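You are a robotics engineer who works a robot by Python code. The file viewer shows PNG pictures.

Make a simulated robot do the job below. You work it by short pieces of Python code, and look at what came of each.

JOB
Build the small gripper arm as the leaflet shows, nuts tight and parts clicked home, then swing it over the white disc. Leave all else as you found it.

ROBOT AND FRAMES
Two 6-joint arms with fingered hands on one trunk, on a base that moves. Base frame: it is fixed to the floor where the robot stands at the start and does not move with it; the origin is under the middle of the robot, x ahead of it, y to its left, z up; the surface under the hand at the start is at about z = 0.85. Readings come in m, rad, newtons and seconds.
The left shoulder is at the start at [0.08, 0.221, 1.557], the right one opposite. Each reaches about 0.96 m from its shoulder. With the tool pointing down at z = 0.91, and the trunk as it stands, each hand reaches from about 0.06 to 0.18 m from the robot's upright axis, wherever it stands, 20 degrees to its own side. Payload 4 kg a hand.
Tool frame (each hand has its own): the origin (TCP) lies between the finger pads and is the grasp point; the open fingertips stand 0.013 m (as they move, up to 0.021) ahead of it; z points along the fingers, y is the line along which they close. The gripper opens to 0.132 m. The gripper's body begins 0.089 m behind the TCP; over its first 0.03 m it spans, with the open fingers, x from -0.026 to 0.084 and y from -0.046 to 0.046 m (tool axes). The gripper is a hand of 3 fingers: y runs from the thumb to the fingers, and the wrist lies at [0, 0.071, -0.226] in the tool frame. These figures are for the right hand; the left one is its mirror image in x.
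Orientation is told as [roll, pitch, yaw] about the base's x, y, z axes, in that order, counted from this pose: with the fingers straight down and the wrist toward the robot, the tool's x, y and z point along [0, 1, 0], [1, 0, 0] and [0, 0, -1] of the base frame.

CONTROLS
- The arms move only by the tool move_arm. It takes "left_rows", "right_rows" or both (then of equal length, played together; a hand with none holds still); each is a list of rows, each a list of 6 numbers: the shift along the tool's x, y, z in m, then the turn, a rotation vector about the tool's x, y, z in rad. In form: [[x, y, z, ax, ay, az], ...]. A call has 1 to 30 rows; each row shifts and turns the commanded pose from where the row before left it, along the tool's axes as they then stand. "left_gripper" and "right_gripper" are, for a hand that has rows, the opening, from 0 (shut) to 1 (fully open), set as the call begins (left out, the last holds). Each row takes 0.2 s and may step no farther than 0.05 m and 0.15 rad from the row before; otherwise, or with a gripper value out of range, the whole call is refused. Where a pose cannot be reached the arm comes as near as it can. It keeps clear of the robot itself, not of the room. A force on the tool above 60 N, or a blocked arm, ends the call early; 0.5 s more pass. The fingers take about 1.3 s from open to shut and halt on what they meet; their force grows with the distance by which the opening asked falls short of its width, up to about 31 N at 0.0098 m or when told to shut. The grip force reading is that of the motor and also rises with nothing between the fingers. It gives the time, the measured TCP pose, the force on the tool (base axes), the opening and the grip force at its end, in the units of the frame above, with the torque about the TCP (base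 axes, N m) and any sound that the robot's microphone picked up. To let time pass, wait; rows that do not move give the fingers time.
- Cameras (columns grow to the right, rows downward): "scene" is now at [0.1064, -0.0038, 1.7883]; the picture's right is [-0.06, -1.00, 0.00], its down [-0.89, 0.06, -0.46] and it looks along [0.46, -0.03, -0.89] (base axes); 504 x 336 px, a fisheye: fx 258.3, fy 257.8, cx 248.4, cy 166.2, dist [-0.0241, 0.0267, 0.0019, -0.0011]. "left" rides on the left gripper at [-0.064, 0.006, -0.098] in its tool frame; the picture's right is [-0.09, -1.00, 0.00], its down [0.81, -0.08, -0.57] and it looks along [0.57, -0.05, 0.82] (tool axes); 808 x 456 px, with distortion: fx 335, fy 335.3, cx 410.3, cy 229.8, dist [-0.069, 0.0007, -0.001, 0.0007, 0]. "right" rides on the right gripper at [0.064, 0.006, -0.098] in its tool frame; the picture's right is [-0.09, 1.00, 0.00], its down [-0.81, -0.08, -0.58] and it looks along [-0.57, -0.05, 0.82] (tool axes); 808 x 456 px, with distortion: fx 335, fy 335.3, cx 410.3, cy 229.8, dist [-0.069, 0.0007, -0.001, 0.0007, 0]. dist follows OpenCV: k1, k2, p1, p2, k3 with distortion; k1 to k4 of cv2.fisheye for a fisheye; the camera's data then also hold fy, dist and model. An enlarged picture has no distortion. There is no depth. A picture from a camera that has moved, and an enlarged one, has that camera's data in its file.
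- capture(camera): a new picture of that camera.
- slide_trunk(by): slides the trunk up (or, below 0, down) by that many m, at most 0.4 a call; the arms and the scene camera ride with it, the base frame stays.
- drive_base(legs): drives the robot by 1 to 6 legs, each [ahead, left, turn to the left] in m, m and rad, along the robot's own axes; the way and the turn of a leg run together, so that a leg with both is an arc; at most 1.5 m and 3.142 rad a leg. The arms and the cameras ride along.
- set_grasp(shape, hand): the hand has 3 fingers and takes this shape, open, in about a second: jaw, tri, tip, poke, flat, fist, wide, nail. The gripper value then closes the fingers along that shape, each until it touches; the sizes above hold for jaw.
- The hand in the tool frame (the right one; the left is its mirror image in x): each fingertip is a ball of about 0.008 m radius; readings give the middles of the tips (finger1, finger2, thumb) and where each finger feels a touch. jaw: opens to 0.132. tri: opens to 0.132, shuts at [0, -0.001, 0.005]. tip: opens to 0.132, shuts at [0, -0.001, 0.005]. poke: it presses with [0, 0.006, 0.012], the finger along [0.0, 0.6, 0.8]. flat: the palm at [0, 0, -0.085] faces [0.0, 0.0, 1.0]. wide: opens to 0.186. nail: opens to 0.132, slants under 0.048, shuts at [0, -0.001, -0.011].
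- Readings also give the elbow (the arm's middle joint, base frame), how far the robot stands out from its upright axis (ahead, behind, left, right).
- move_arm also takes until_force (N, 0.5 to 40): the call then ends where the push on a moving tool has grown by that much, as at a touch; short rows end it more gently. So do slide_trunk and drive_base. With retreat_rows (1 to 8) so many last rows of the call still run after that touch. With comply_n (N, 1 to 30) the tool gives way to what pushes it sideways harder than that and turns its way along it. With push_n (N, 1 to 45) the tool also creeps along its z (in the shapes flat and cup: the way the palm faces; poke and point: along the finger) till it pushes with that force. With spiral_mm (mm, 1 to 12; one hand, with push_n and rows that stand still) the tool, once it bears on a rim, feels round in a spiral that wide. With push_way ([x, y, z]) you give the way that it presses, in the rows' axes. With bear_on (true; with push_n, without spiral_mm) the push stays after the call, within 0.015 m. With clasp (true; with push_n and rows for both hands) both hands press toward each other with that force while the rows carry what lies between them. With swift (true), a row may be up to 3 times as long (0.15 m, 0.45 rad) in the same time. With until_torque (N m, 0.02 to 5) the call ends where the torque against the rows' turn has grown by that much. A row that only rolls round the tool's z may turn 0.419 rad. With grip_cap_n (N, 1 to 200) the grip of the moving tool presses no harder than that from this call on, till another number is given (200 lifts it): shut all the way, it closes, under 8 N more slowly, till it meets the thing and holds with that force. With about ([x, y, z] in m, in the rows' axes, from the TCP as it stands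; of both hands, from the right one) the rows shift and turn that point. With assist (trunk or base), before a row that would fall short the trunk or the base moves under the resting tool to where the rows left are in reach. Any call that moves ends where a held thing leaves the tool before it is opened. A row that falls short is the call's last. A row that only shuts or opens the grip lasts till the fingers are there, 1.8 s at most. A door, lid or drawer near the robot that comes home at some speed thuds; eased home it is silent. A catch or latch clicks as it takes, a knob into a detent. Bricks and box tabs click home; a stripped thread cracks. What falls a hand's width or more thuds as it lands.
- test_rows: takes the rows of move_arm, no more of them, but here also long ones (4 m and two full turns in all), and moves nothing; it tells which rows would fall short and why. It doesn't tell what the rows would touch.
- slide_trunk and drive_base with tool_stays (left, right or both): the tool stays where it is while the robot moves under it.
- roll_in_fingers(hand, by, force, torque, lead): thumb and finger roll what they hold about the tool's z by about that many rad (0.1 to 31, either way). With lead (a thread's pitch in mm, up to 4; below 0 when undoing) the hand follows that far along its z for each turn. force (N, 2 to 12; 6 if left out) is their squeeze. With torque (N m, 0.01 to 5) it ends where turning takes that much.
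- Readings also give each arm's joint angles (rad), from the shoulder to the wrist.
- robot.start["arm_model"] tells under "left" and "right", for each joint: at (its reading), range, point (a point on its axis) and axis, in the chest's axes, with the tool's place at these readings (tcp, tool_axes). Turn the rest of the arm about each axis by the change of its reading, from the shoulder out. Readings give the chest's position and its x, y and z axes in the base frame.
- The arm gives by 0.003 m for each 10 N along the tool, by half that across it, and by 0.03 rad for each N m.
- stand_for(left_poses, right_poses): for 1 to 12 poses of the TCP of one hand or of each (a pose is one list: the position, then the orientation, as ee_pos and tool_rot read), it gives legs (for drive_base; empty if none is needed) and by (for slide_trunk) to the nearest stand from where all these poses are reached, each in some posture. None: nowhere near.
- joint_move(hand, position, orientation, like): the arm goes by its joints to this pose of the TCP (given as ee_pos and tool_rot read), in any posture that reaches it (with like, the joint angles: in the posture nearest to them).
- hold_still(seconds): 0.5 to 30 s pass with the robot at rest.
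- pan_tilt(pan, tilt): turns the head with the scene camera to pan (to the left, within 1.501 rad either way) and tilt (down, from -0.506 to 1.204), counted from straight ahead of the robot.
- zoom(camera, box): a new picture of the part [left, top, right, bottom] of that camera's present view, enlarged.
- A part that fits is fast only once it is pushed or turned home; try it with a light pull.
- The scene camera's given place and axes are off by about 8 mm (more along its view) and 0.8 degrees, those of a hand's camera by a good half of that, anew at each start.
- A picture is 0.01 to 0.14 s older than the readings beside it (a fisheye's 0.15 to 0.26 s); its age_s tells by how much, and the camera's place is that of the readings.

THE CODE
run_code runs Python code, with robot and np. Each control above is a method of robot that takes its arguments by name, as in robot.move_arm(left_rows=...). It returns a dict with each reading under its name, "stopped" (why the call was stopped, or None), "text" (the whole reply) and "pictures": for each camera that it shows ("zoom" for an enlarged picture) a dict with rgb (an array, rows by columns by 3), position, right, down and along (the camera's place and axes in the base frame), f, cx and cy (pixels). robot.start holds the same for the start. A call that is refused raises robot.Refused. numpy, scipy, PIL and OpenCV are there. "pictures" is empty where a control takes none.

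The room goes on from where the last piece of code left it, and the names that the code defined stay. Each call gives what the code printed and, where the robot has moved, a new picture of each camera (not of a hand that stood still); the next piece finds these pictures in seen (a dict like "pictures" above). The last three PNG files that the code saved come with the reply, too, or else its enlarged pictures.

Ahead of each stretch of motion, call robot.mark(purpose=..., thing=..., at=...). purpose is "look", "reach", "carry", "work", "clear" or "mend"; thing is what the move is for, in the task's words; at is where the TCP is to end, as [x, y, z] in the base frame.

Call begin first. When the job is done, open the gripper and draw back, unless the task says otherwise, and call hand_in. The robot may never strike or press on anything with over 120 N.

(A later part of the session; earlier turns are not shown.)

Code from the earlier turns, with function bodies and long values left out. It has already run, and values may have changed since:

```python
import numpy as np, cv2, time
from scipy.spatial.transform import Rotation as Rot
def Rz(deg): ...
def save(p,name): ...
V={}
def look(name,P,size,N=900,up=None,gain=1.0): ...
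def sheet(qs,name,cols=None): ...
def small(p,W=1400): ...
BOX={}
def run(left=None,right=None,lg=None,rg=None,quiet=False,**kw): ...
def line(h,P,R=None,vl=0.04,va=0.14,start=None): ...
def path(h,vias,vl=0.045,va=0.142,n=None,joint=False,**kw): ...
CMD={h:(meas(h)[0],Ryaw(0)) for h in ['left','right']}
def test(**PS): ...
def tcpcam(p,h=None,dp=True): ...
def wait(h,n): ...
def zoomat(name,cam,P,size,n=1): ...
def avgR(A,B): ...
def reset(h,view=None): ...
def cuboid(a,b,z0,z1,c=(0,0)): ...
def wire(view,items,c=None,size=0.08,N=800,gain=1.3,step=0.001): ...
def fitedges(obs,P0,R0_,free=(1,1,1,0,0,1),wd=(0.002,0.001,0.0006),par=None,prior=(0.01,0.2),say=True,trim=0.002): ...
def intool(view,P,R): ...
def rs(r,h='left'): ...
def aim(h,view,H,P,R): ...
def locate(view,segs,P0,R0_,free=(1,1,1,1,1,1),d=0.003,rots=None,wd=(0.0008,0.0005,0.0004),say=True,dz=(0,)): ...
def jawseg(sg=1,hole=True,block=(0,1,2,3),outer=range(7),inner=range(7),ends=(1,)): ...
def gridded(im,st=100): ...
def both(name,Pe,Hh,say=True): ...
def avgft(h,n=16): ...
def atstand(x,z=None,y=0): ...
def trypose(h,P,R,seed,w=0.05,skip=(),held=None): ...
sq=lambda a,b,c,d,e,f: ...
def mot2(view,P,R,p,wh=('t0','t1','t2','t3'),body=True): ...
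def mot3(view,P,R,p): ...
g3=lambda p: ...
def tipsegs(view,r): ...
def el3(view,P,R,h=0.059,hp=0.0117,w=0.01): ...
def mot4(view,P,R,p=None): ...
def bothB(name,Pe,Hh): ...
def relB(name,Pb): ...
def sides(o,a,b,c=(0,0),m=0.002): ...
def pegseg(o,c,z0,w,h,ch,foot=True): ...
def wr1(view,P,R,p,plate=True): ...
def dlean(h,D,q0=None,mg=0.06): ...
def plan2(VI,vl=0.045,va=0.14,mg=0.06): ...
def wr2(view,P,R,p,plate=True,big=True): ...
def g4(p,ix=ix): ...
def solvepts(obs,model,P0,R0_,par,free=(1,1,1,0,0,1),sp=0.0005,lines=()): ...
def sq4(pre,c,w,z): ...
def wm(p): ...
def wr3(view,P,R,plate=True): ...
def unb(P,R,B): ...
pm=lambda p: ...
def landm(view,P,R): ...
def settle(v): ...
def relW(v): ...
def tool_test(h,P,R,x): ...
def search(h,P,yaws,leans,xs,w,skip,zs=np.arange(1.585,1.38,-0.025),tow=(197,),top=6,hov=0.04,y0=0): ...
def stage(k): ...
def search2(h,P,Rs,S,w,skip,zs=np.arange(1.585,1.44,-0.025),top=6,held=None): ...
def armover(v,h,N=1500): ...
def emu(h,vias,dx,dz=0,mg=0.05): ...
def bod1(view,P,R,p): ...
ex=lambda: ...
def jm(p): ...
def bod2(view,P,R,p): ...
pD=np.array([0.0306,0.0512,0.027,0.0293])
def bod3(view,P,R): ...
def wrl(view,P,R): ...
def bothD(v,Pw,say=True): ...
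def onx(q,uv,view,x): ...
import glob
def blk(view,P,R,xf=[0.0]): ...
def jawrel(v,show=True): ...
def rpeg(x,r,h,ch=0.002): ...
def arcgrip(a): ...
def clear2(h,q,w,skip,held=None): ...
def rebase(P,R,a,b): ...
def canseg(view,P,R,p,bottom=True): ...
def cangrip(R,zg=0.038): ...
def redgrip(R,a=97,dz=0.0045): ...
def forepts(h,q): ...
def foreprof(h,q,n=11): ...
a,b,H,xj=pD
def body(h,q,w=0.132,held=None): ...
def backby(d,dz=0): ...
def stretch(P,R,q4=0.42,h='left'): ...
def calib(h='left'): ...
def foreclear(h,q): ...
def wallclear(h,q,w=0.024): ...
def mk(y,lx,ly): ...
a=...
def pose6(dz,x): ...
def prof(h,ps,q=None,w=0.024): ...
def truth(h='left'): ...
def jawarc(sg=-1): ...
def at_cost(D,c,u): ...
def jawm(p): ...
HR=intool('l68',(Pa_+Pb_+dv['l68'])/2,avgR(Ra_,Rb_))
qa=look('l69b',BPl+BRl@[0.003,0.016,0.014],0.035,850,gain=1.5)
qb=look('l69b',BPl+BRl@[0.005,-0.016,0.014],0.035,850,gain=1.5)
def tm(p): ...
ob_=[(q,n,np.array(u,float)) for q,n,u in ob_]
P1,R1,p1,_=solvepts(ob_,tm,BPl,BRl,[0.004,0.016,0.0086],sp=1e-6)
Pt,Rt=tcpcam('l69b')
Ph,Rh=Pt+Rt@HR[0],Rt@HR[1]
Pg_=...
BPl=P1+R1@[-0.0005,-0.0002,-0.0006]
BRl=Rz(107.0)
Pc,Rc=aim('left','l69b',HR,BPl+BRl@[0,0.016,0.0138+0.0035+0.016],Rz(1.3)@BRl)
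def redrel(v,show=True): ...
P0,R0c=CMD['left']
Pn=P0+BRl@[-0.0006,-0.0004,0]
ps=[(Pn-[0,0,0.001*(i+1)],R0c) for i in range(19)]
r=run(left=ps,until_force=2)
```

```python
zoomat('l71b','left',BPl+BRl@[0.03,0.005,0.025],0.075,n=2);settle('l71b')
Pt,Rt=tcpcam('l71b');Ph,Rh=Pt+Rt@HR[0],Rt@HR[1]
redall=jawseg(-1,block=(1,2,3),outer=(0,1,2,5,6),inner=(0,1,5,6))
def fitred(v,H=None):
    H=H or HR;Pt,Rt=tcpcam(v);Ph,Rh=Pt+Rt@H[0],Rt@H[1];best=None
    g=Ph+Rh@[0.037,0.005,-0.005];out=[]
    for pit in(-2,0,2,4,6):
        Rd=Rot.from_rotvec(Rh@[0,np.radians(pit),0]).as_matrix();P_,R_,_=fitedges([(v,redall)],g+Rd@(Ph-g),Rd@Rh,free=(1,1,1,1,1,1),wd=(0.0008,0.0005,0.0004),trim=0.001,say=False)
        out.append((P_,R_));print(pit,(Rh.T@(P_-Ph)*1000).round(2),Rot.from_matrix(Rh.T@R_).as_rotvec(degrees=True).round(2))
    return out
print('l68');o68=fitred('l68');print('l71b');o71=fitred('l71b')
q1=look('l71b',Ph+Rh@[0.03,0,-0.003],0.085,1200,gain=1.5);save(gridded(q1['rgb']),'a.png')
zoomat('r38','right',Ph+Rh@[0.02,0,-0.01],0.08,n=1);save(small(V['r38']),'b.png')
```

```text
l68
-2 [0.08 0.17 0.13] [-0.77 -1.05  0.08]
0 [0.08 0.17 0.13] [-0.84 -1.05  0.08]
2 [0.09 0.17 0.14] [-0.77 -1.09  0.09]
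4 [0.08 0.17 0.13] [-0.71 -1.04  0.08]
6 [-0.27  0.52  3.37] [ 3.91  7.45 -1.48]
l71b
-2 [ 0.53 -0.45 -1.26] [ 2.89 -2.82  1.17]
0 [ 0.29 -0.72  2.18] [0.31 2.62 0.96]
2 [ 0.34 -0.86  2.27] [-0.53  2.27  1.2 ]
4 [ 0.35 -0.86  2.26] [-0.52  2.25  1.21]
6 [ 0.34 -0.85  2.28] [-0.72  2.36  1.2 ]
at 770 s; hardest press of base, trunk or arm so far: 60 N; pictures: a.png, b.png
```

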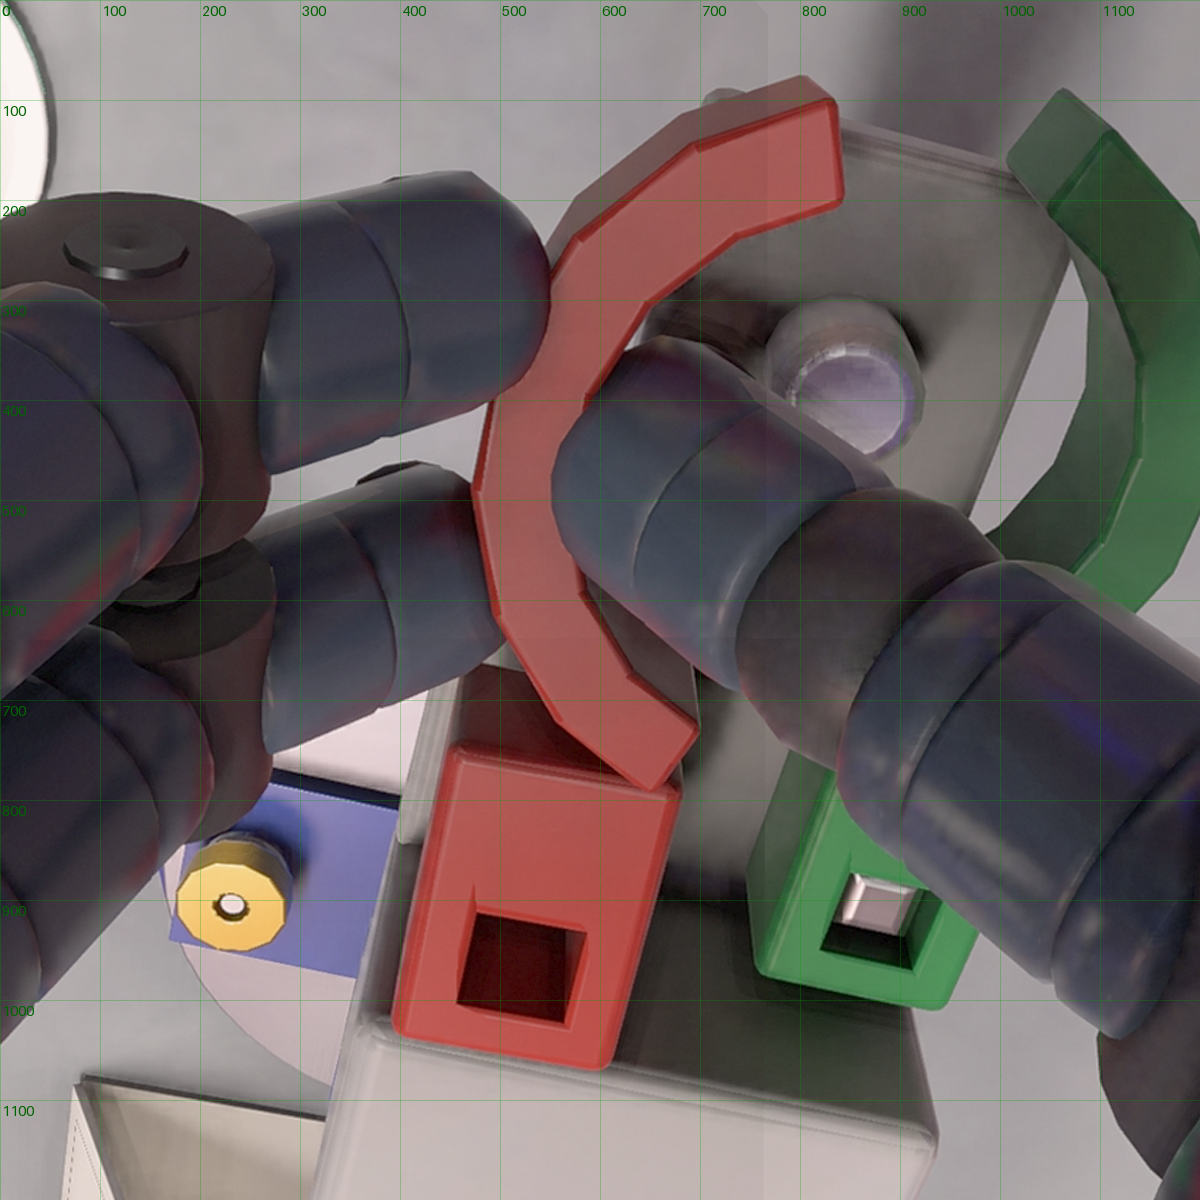

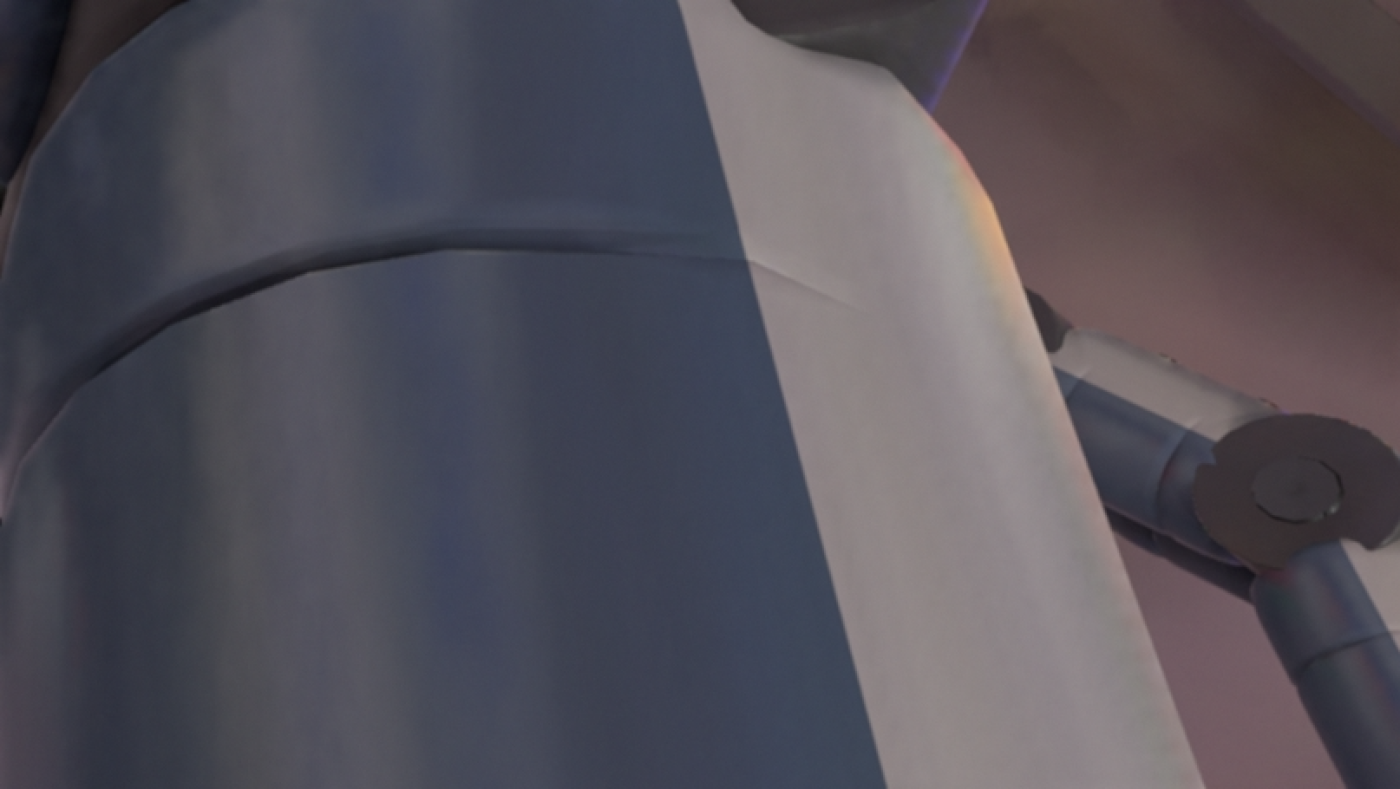

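```python
Pr_,Rr_=o71[3];HR=intool('l71b',Pr_,Rr_);reset('left','l71b')
hb=Pr_+Rr_@[0,0,-0.016];print('hole bottom',BRl.T@(hb-BPl)*1000-[0,16,0],Rot.from_matrix(BRl.T@Rr_).as_rotvec(degrees=True))
tgt=hb+BRl@[0.0019,0.0009,0.0008];Rg2=Rot.from_rotvec(BRl@np.radians([0,0.4,0])).as_matrix()@Rz(1.3)@BRl
Pc,Rc=aim('left','l71b',HR,tgt+Rg2@[0,0,0.016],Rg2);P0,R0c=CMD['left'];print((Pc-P0)*1000)
# keep the last commanded xy as the base of the relative move
ps=[(P0+(Pc-P0)*[0.3,0.3,0.8],avgR(R0c,Rc)),(Pc,Rc),(Pc,Rc),(Pc,Rc)]
r=run(left=ps);rs(r,'left')
def redrel2(v,H=None):
    zoomat(v,'left',BPl+BRl@[0.03,0.005,0.022],0.075,n=2);settle(v);H=H or HR
    Pt,Rt=tcpcam(v);Ph,Rh=Pt+Rt@H[0],Rt@H[1]
    Pr_,Rr_,_=fitedges([(v,redall)],Ph,Rh,free=(1,1,1,1,1,1),wd=(0.001,0.0006,0.0004,0.0004),trim=0.001,say=False)
    Pg_,Rg_=locate(v,gall,BPl+BRl@[0,-0.016,0.016],BRl,free=(1,1,1,0,0,1),d=0.002,say=False)
    print(v,'green',(BRl.T@(Pg_-BPl)*1000-[0,-16,16]).round(2),'| red in hand moved',(Rh.T@(Pr_-Ph)*1000).round(2),'| red off home by green',(BRl.T@(Pr_+Rr_@[0,0,-0.016]-Pg_)*1000-[0,32,-16]).round(2),'by body',(BRl.T@(Pr_+Rr_@[0,0,-0.016]-BPl)*1000-[0,16,0]).round(2),Rot.from_matrix(BRl.T@Rr_).as_rotvec(degrees=True).round(2))
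    save(wire(v,[(gall,Pg_,Rg_,(255,0,255)),(redall,Pr_,Rr_,(0,255,255))],c=BPl+BRl@[0.03,0,0.02],size=0.1,N=1100,gain=1.4),'a.png');return Pr_,Rr_
gall=jawseg(1,block=(1,2),outer=(4,5,6),inner=(3,4,5,6))
Pg_,Rg_=locate('l71b',gall,BPl+BRl@[0,-0.016,0.016],BRl,free=(1,1,1,0,0,1),d=0.002);print('in contact: by green',(BRl.T@(hb-Pg_)*1000-[0,32,-16]).round(2))
Pr_,Rr_=redrel2('l72')
```

```text
hole bottom [-1.3588 -0.9601 14.934 ] [-0.5679  2.3412  2.4953]
[-0.4719  1.54    2.1096]
t=771.1 stopped: None {'left_mean force': [0.23, 0.27, 0.18], 'left_touch': [[-0.0092, 0.0026, 0.0025], [0.0102, 0.0022, 0.0036], [0.0007, -0.0028, 0.0038]], 'right_mean force': [0.42, -0.62, -0.13], 'right_touch': [[0.0092, 0.0188, 0.0039], [-0.0094, 0.0185, 0.0037], [0.0007, -0.0167, 0.0047]], "left joints allow a turn about the tool's z of": [0.175, -0.524], 'hardest press of base, trunk or arm so far': '60 N', 'stops so far': 1}
  left [0.4747 0.2191 1.1738] [ -11.57   -4.81 -156.13] err mm [-0.1 -0.1 -0.5] F [0.5, 1.3, -1.0] M [0.01, 0.01, -0.02] w 0.0036 grip 16.7 q [-0.29 -0.05  2.33 -0.48 -1.79 -2.84] chest z 1.5851
t 771.1 z [0.4747, 0.2191, 1.1738] F [0.5, 1.3, -1.0] mean [0.23, 0.27, 0.18] M [0.01, 0.01, -0.02] heard None 
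fit [0.5213 0.1956 1.1621] rpy [  0.     0.   107.51] par [] rms mm 0.04
in contact: by green [-2.25 -1.8  13.93]
l72 green [1.15 1.03 1.18] | red in hand moved [-0.21  0.13 -2.14] | red off home by green [ 0.4  -0.23 12.17] by body [ 1.55  0.8  13.35] [ 0.77 -2.32  1.23]
at 771 s; hardest press of base, trunk or arm so far: 60 N; pictures: scene, a.png
```

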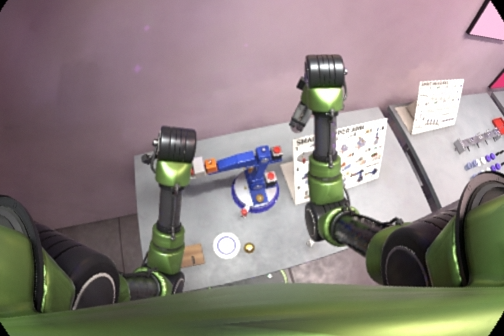

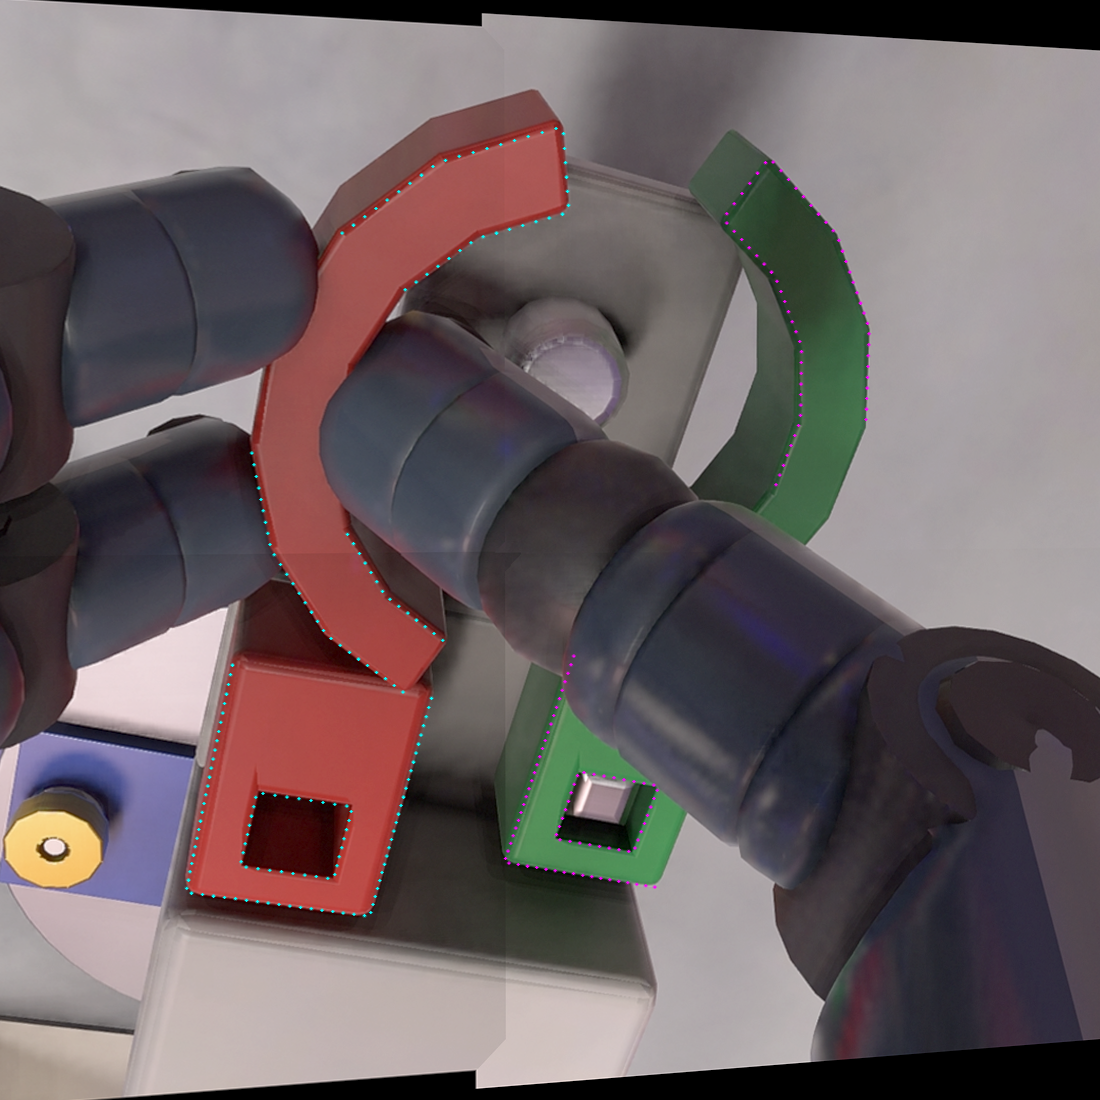

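```python
HR=intool('l72',Pr_,Rr_);hb=Pr_+Rr_@[0,0,-0.016];Rg2=Rot.from_rotvec(BRl@np.radians([0.2,-0.8,0])).as_matrix()@Rz(1.4)@BRl
Pc,Rc=aim('left','l72',HR,hb+BRl@[-0.0001,0.0002,0]+Rg2@[0,0,0.016],Rg2);P0,R0c=CMD['left'];print((Pc-P0)*1000)
ps=[(Pc-[0,0,0.0003],Rc)]+[(Pc-[0,0,0.001*(i+1)+0.0003],Rc) for i in range(14)]
r=run(left=ps,until_force=3);rs(r,'left');print(r.get('left_touch'))
Pr_,Rr_=redrel2('l73')
```

```text
[-0.5271  0.1307 -1.0174]
t=774.7 stopped: stopped in row 15 (left hand): the force on the tool changed by as much as was asked; the commanded pose now lies on the row's line, as far along as the tool got {'left_touch': [[-0.0086, 0.0034, 0.004], [0.01, 0.0027, 0.004], [0.0007, -0.0023, 0.0033]], 'right_touch': [[0.0092, 0.0194, 0.0037], [-0.0092, 0.0172, 0.0046], [0.0005, -0.0168, 0.0041]], "left joints allow a turn about the tool's z of": [0.175, -0.698], 'hardest press of base, trunk or arm so far': '60 N', 'stops so far': 1, 'stopped in row 15 (left hand)': "the force on the tool changed by as much as was asked; the commanded pose now lies on the row's line, as far along as the tool got"}
  left [0.4753 0.2187 1.162 ] [ -10.2    -4.3  -156.25] err mm [ 1.  -0.7  3. ] F [-0.7, 0.9, 0.6] M [0.03, 0.02, -0.03] w 0.0043 grip 15.8 q [-0.28 -0.09  2.32 -0.46 -1.74 -2.82] chest z 1.5851
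t 774.7 z [0.4753, 0.2187, 1.162] F [-0.7, 0.9, 0.6] mean None M [0.03, 0.02, -0.03] heard None stopped in row 15 (left hand): the force on the tool changed
[[-0.0086, 0.0034, 0.004], [0.01, 0.0027, 0.004], [0.0007, -0.0023, 0.0033]]
l73 green [ 0.9  -0.07  1.28] | red in hand moved [0.01 0.68 0.67] | red off home by green [ 0.26 -0.54  1.4 ] by body [ 1.17 -0.62  2.68] [-1.32 -0.95  0.93]
at 775 s; hardest press of base, trunk or arm so far: 60 N; pictures: scene, left, a.png
```

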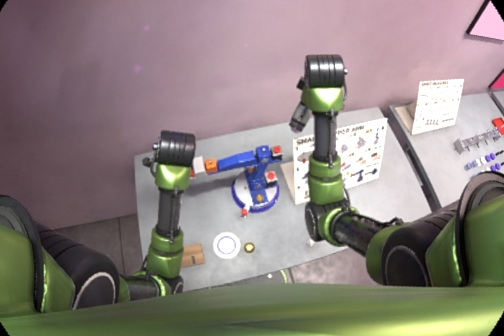

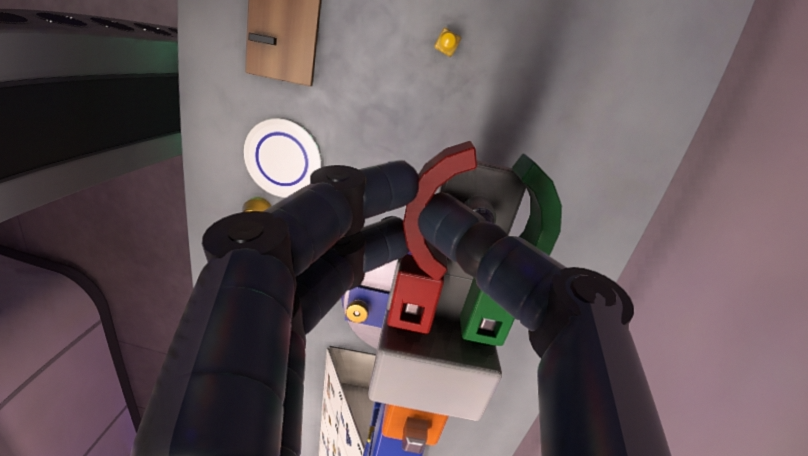

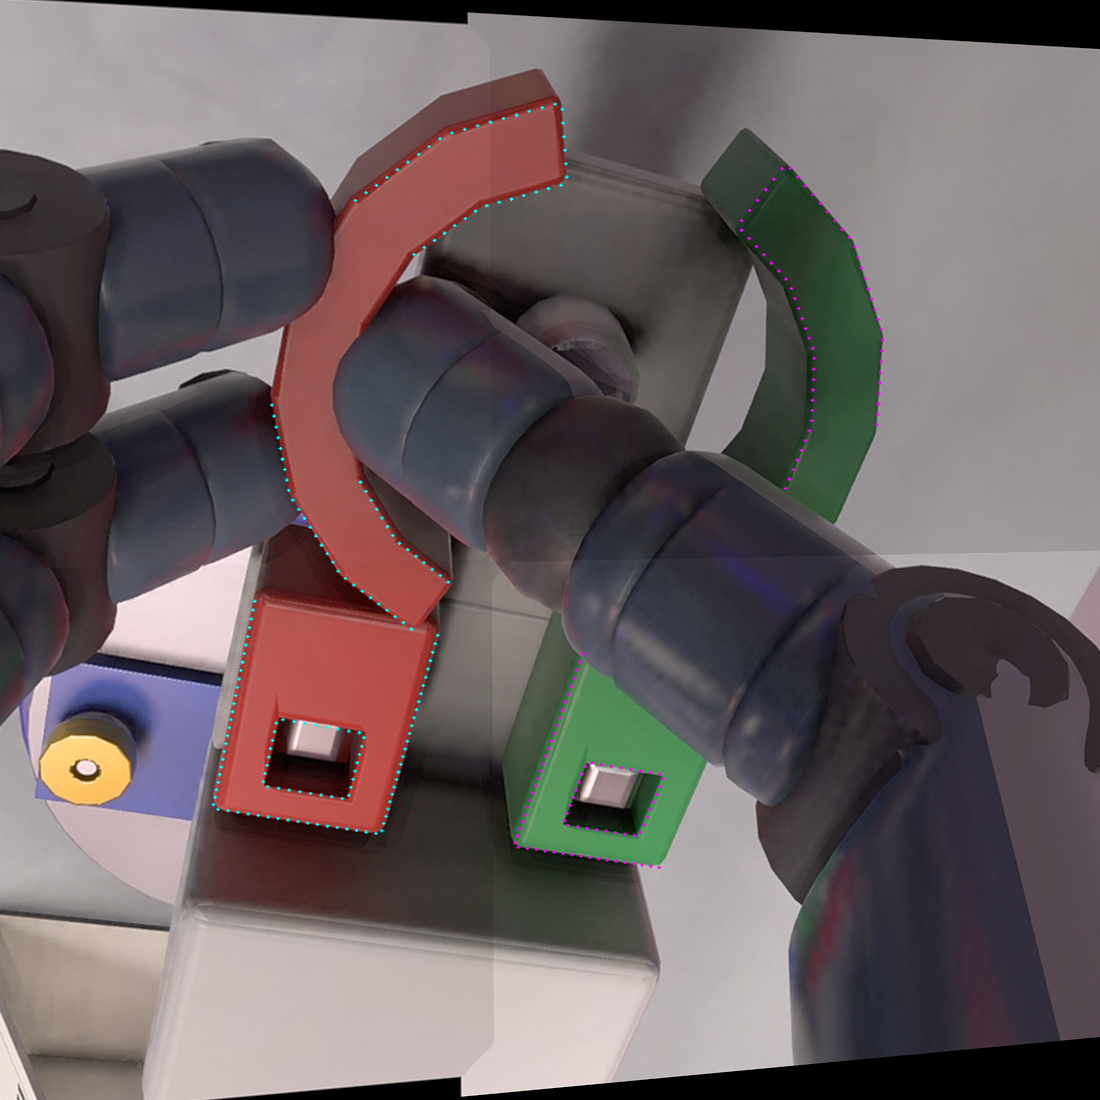

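```python
CMD['left']=(np.r_[CMD['left'][0][:2],1.1625],CMD['left'][1]);P0,R0c=CMD['left']
ps=[(P0-[0,0,0.0006*(i+1)],Rot.from_rotvec(BRl@np.radians([0,-0.4*min(i+1,6),0])).as_matrix()@R0c) for i in range(8)]
r=run(left=ps,until_force=6,grip_cap_n=200);rs(r,'left');print(r.get('left_touch'))
Pr_,Rr_=redrel2('l74')
```

```text
t=776.7 stopped: stopped in row 7 (left hand): the force on the tool changed by as much as was asked; the commanded pose now lies on the row's line, as far along as the tool got {'left_touch': [[-0.0089, 0.0038, 0.0026], [0.0097, 0.0031, 0.0043], [-0.0006, -0.0016, 0.0033]], 'right_touch': [[0.0089, 0.019, 0.0041], [-0.0085, 0.0185, 0.0045], [0.0009, -0.0166, 0.0041]], "left joints allow a turn about the tool's z of": [0.175, -0.698], 'hardest press of base, trunk or arm so far': '60 N', 'stops so far': 1, 'stopped in row 7 (left hand)': "the force on the tool changed by as much as was asked; the commanded pose now lies on the row's line, as far along as the tool got"}
  left [0.4748 0.2184 1.1601] [ -12.26   -4.24 -156.13] err mm [ 0.5 -1.   2.4] F [-1.7, 2.4, 2.1] M [-0.07, -0.04, -0.02] w 0.0045 grip 30.7 q [-0.3  -0.08  2.3  -0.5  -1.74 -2.82] chest z 1.5858
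t 776.7 z [0.4748, 0.2184, 1.1601] F [-1.7, 2.4, 2.1] mean None M [-0.07, -0.04, -0.02] heard None stopped in row 7 (left hand): the force on the tool changed 
[[-0.0089, 0.0038, 0.0026], [0.0097, 0.0031, 0.0043], [-0.0006, -0.0016, 0.0033]]
l74 green [1.03 0.98 0.77] | red in hand moved [0.07 0.95 2.53] | red off home by green [ 0.01 -0.55  0.92] by body [1.04 0.43 1.69] [-2.3  -1.24  1.05]
at 777 s; hardest press of base, trunk or arm so far: 60 N; pictures: scene, a.png
```

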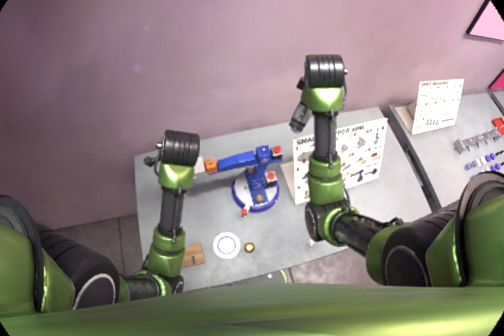

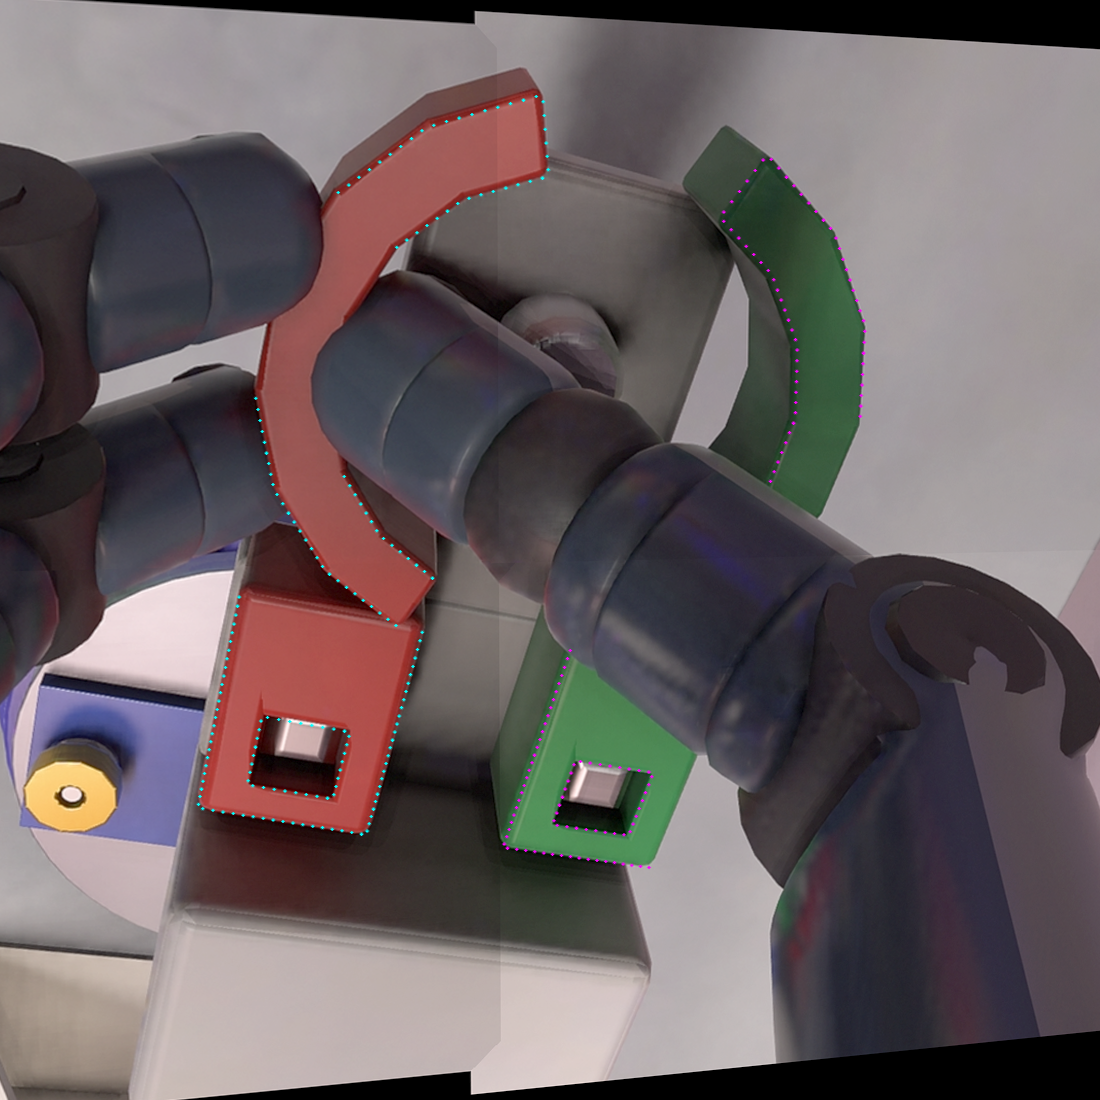

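```python
CMD['left']=(np.r_[CMD['left'][0][:2],1.1600],CMD['left'][1]);P0,R0c=CMD['left']
R1_=Rot.from_rotvec(BRl@np.radians([2.0,0,0])).as_matrix()@R0c;Pn=P0+BRl@[0.0013,0.0003,0]
ps=[(Pn,R1_)]+[(Pn-[0,0,0.0007*(i+1)],R1_) for i in range(6)]
r=run(left=ps,until_force=7);rs(r,'left');print(r.get('left_touch'))
HR=intool('l74',Pr_,Rr_);Pr_,Rr_=redrel2('l75')
```

```text
t=778.6 stopped: stopped in row 7 (left hand): the force on the tool changed by as much as was asked; the commanded pose now lies on the row's line, as far along as the tool got {'left_touch': [[-0.0101, 0.0039, 0.0028], [0.0102, 0.0035, 0.0038], [0.0001, -0.0028, 0.0034]], 'right_touch': [[0.0097, 0.0192, 0.0049], [-0.0093, 0.0179, 0.0041], [0.0004, -0.0168, 0.0042]], "left joints allow a turn about the tool's z of": [0.175, -0.698], 'heard': 'snap', 'hardest press of base, trunk or arm so far': '60 N', 'stops so far': 1, 'stopped in row 7 (left hand)': "the force on the tool changed by as much as was asked; the commanded pose now lies on the row's line, as far along as the tool got"}
  left [0.475  0.2187 1.16  ] [ -12.78   -6.02 -156.13] err mm [ 1.3 -1.8  4.2] F [-0.7, 1.2, 2.9] M [-0.05, -0.03, 0.04] w 0.0046 grip 31.0 q [-0.29 -0.06  2.28 -0.48 -1.77 -2.84] chest z 1.5858
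t 778.6 z [0.475, 0.2187, 1.16] F [-0.7, 1.2, 2.9] mean None M [-0.05, -0.03, 0.04] heard snap stopped in row 7 (left hand): the force on the tool changed 
[[-0.0101, 0.0039, 0.0028], [0.0102, 0.0035, 0.0038], [0.0001, -0.0028, 0.0034]]
l75 green [0.75 1.14 0.31] | red in hand moved [ 0.   -0.25 -0.32] | red off home by green [ 0.57 -0.29  0.35] by body [1.33 0.85 0.66] [-0.13 -2.27  1.27]
at 779 s; hardest press of base, trunk or arm so far: 60 N; pictures: scene, a.png
```

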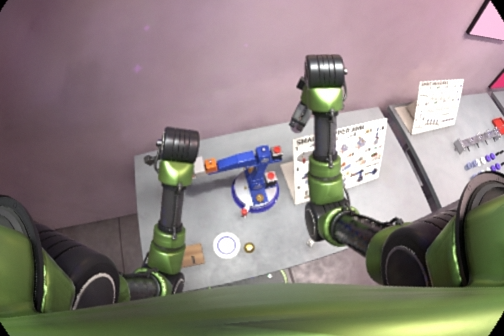

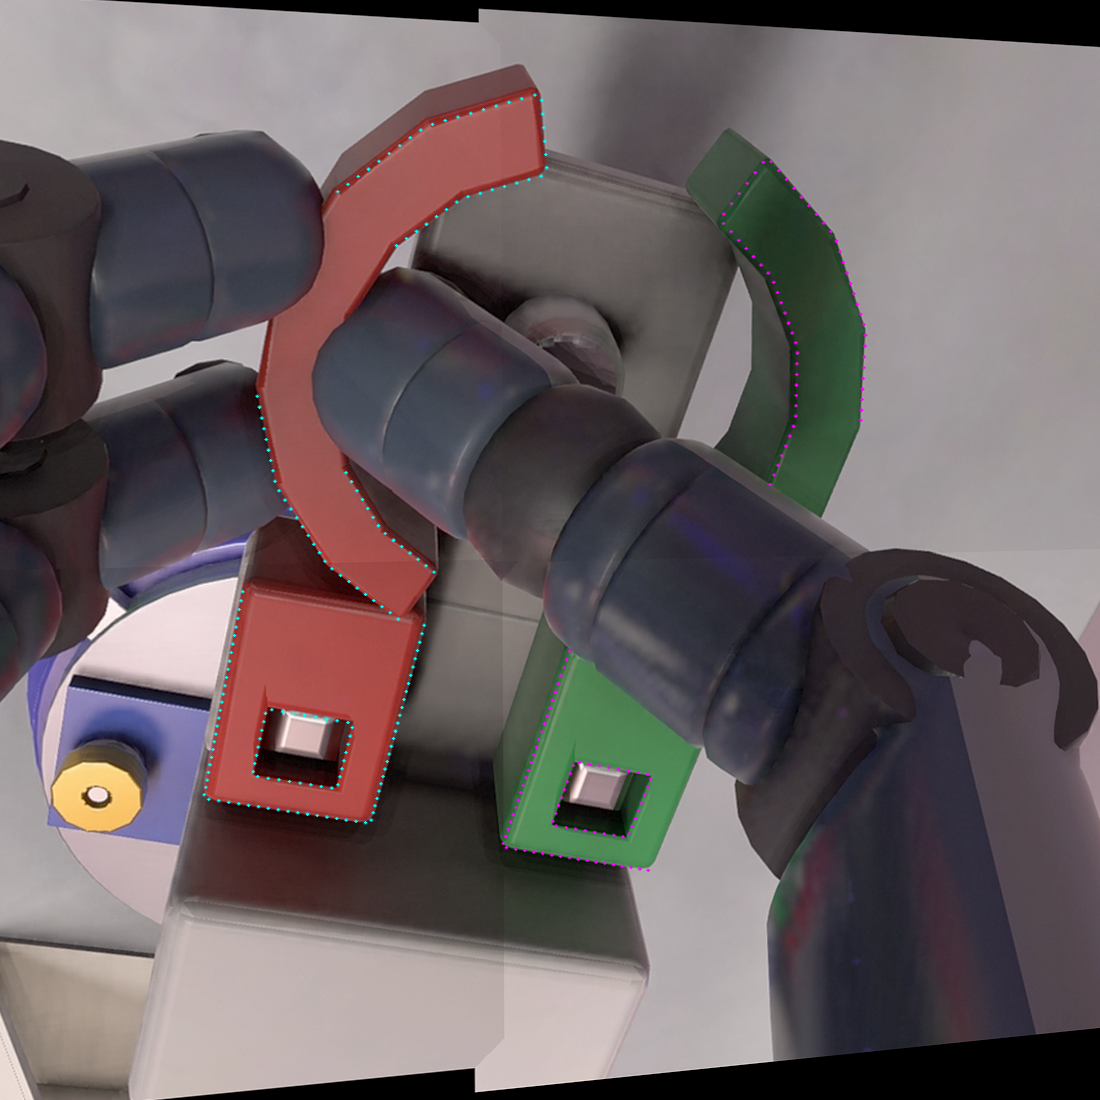

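```python
robot.mark(purpose='work',thing='light pull on the red jaw',at=[0.475,0.219,1.163])
CMD['left']=(np.r_[CMD['left'][0][:2],1.1598],CMD['left'][1]);P0,R0c=CMD['left']
ps=[(P0+[0,0,0.0015],R0c),(P0+[0,0,0.003],R0c)]+[(P0+[0,0,0.003],R0c)]*3
r=run(left=ps);rs(r,'left')
HR=intool('l75',Pr_,Rr_);Pr_,Rr_=redrel2('l76')
```

```text
t=779.6 stopped: None {'left_mean force': [0.65, -0.63, -1.97], 'left_touch': [[-0.0091, 0.0044, 0.0025], [0.0102, 0.0028, 0.0045], [0.0002, -0.0015, 0.0032]], 'right_mean force': [-0.24, -0.04, -0.35], 'right_touch': [[0.0087, 0.0195, 0.0036], [-0.0093, 0.0179, 0.0037], [0.0008, -0.0169, 0.0042]], "left joints allow a turn about the tool's z of": [0.175, -0.524], 'hardest press of base, trunk or arm so far': '60 N', 'stops so far': 1}
  left [0.4743 0.2187 1.1622] [ -12.83   -5.96 -156.07] err mm [ 0.6 -1.8 -0.6] F [1.1, -1.2, -3.1] M [-0.04, 0.03, -0.01] w 0.0045 grip 31.1 q [-0.3  -0.06  2.29 -0.49 -1.78 -2.84] chest z 1.5857
t 779.6 z [0.4743, 0.2187, 1.1622] F [1.1, -1.2, -3.1] mean [0.65, -0.63, -1.97] M [-0.04, 0.03, -0.01] heard None 
l76 green [0.33 1.33 0.75] | red in hand moved [-0.13 -0.1  -0.7 ] | red off home by green [ 1.04 -0.2   0.79] by body [1.36 1.13 1.54] [-0.14 -3.    1.27]
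at 780 s; hardest press of base, trunk or arm so far: 60 N; pictures: scene, a.png
```

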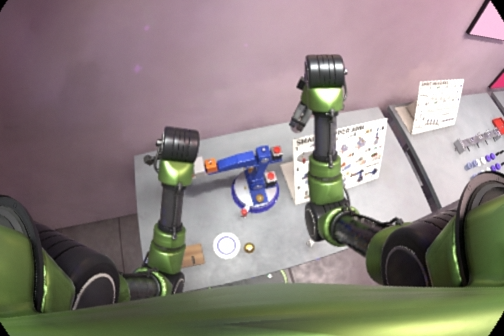

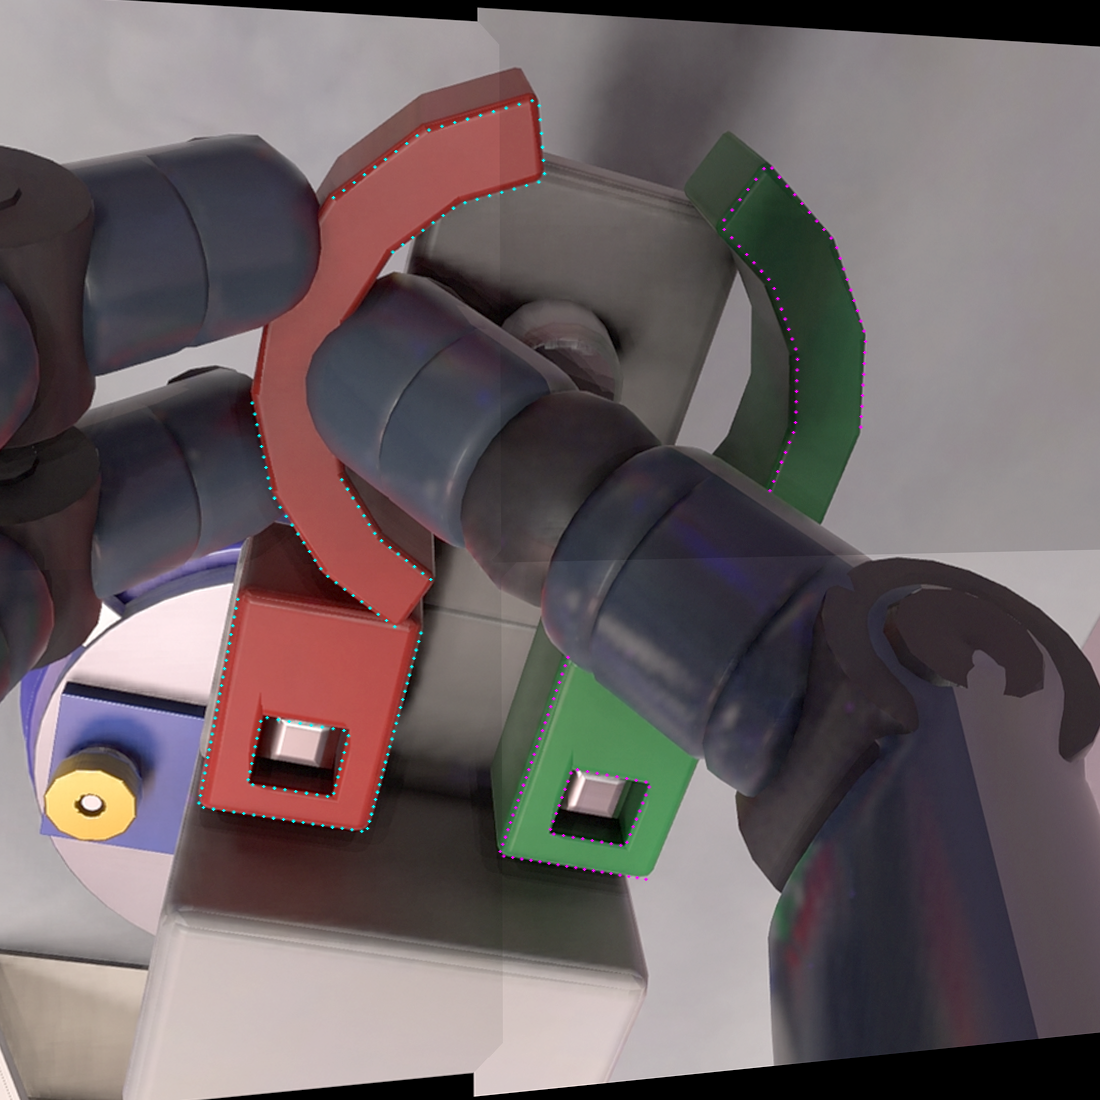

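```python
robot.mark(purpose='clear',thing='red jaw',at=[0.475,0.219,1.195])
P0,R0c=CMD['left']
r=run(left=wait('left',2)+line('left',P0+[0.0005,0,0.032],vl=0.012),lg=0.0095/0.132,until_force=5);rs(r,'left')
zoomat('l77','left',BPl+BRl@[0.03,0.0,0.015],0.08,n=2);settle('l77')
rsg=jawseg(-1,block=(1,2,3),outer=(4,5,6),inner=(4,5,6));gsg=jawseg(1,block=(1,2,3),outer=(3,4,5,6),inner=(3,4,5,6))
Pg_,Rg_=locate('l77',gsg,BPl+BRl@[0.001,-0.015,0.017],BRl,d=0.002)
Pr_,Rr_=locate('l77',rsg,BPl+BRl@[0.001,0.017,0.017],BRl,d=0.002);print(BRl.T@(Pr_-Pg_)*1000)
save(wire('l77',[(gsg,Pg_,Rg_,(255,0,255)),(rsg,Pr_,Rr_,(0,255,255))],c=BPl+BRl@[0.03,0,0.02],size=0.1,N=1100,gain=1.4),'a.png')
```

```text
t=782.2 stopped: None {'right_touch': [[0.0093, 0.0187, 0.0032], [-0.0093, 0.0179, 0.0043], [0.0001, -0.0162, 0.0045]], "left joints allow a turn about the tool's z of": [0.0, -0.524], 'hardest press of base, trunk or arm so far': '60 N', 'stops so far': 1}
  left [0.4744 0.2195 1.1948] [ -12.83   -5.9  -156.07] err mm [ 0.2 -1.   0. ] F [0.2, 1.1, 0.2] M [0.01, 0.03, 0.04] w 0.009 grip 0.0 q [-0.3   0.    2.34 -0.5  -1.87 -2.9 ] chest z 1.5857
t 782.2 z [0.4744, 0.2195, 1.1948] F [0.2, 1.1, 0.2] mean None M [0.01, 0.03, 0.04] heard None 
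fit [0.5211 0.1955 1.1621] rpy [  1.63  -0.89 107.4 ] par [] rms mm 0.05
fit [0.4906 0.1867 1.1636] rpy [ -0.28  -4.45 108.4 ] par [] rms mm 0.08
[ 0.4616 31.7739  1.4152]
at 782 s; hardest press of base, trunk or arm so far: 60 N; pictures: scene, left, a.png
```

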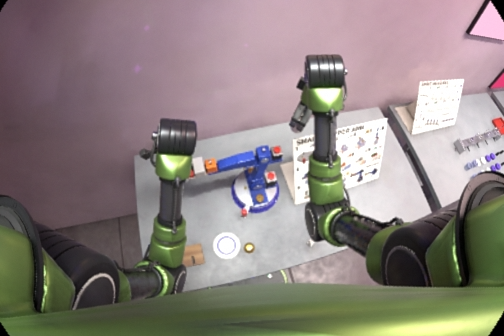

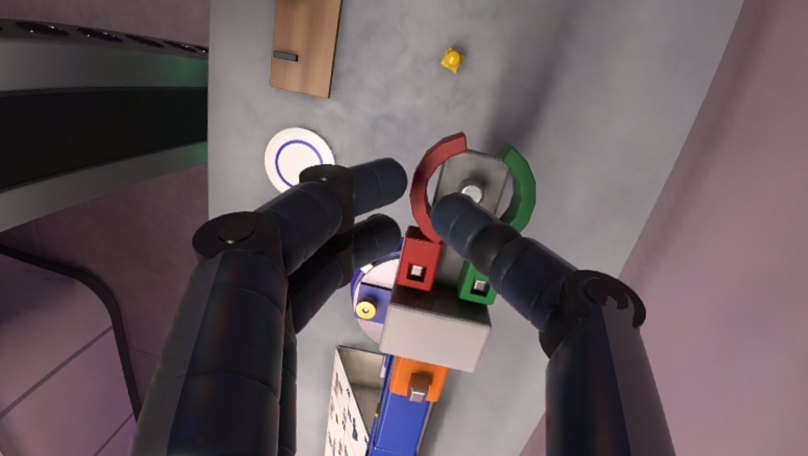

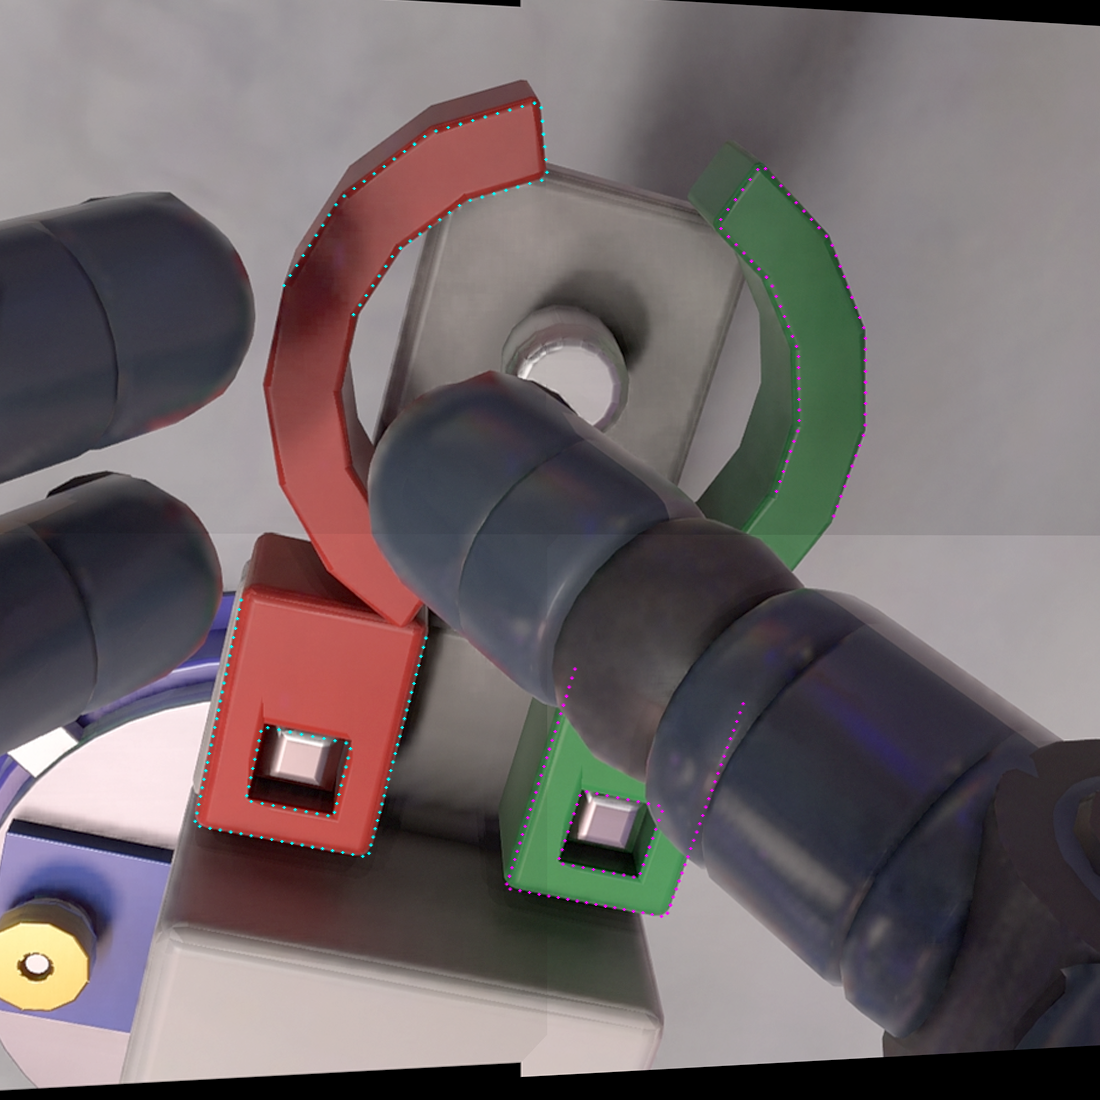

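```python
print([ (k,round(V[k]['rd']['clock']),V[k]['rgb'].shape) for k in V if k.startswith('s')])
b=BOX['leaflet'];print(b[0])
zoomat('l78','left',[0.448,0.299,0.86],0.05,n=1);settle('l78')
zoomat('s12','scene',b[0]+b[1]@[0,0,0],0.36,n=3)
sheet([look('l78',[0.448,0.299,0.86],0.06,600,gain=1.2),look('r23',[0.357,-0.233,0.862],0.06,600,gain=1.2)],'a.png')
save(small(V['s12']),'b.png')
print(sorted(glob.glob('*.png'))[-40:] if 0 else [f for f in glob.glob('*.png') if not f[0].isdigit()])
```

```text
[('s0', 0, (1662, 2095, 3)), ('s1', 6, (1566, 2258, 3)), ('s2', 14, (842, 879, 3)), ('s3', 24, (1050, 1272, 3)), ('s4', 494, (986, 1008, 3)), ('s5', 522, (963, 999, 3)), ('s6', 582, (976, 995, 3)), ('s7', 624, (1647, 1787, 3)), ('s8', 627, (874, 967, 3)), ('s9', 678, (1693, 1511, 3)), ('s10', 725, (504, 504, 3)), ('s11', 747, (1405, 1659, 3))]
[ 0.6503 -0.3438  0.9818]
['a.png', 'c.png', 'z3.png', 'z1.png', 'z2.png', 'b.png']
at 782 s; hardest press of base, trunk or arm so far: 60 N; pictures: a.png, b.png
```

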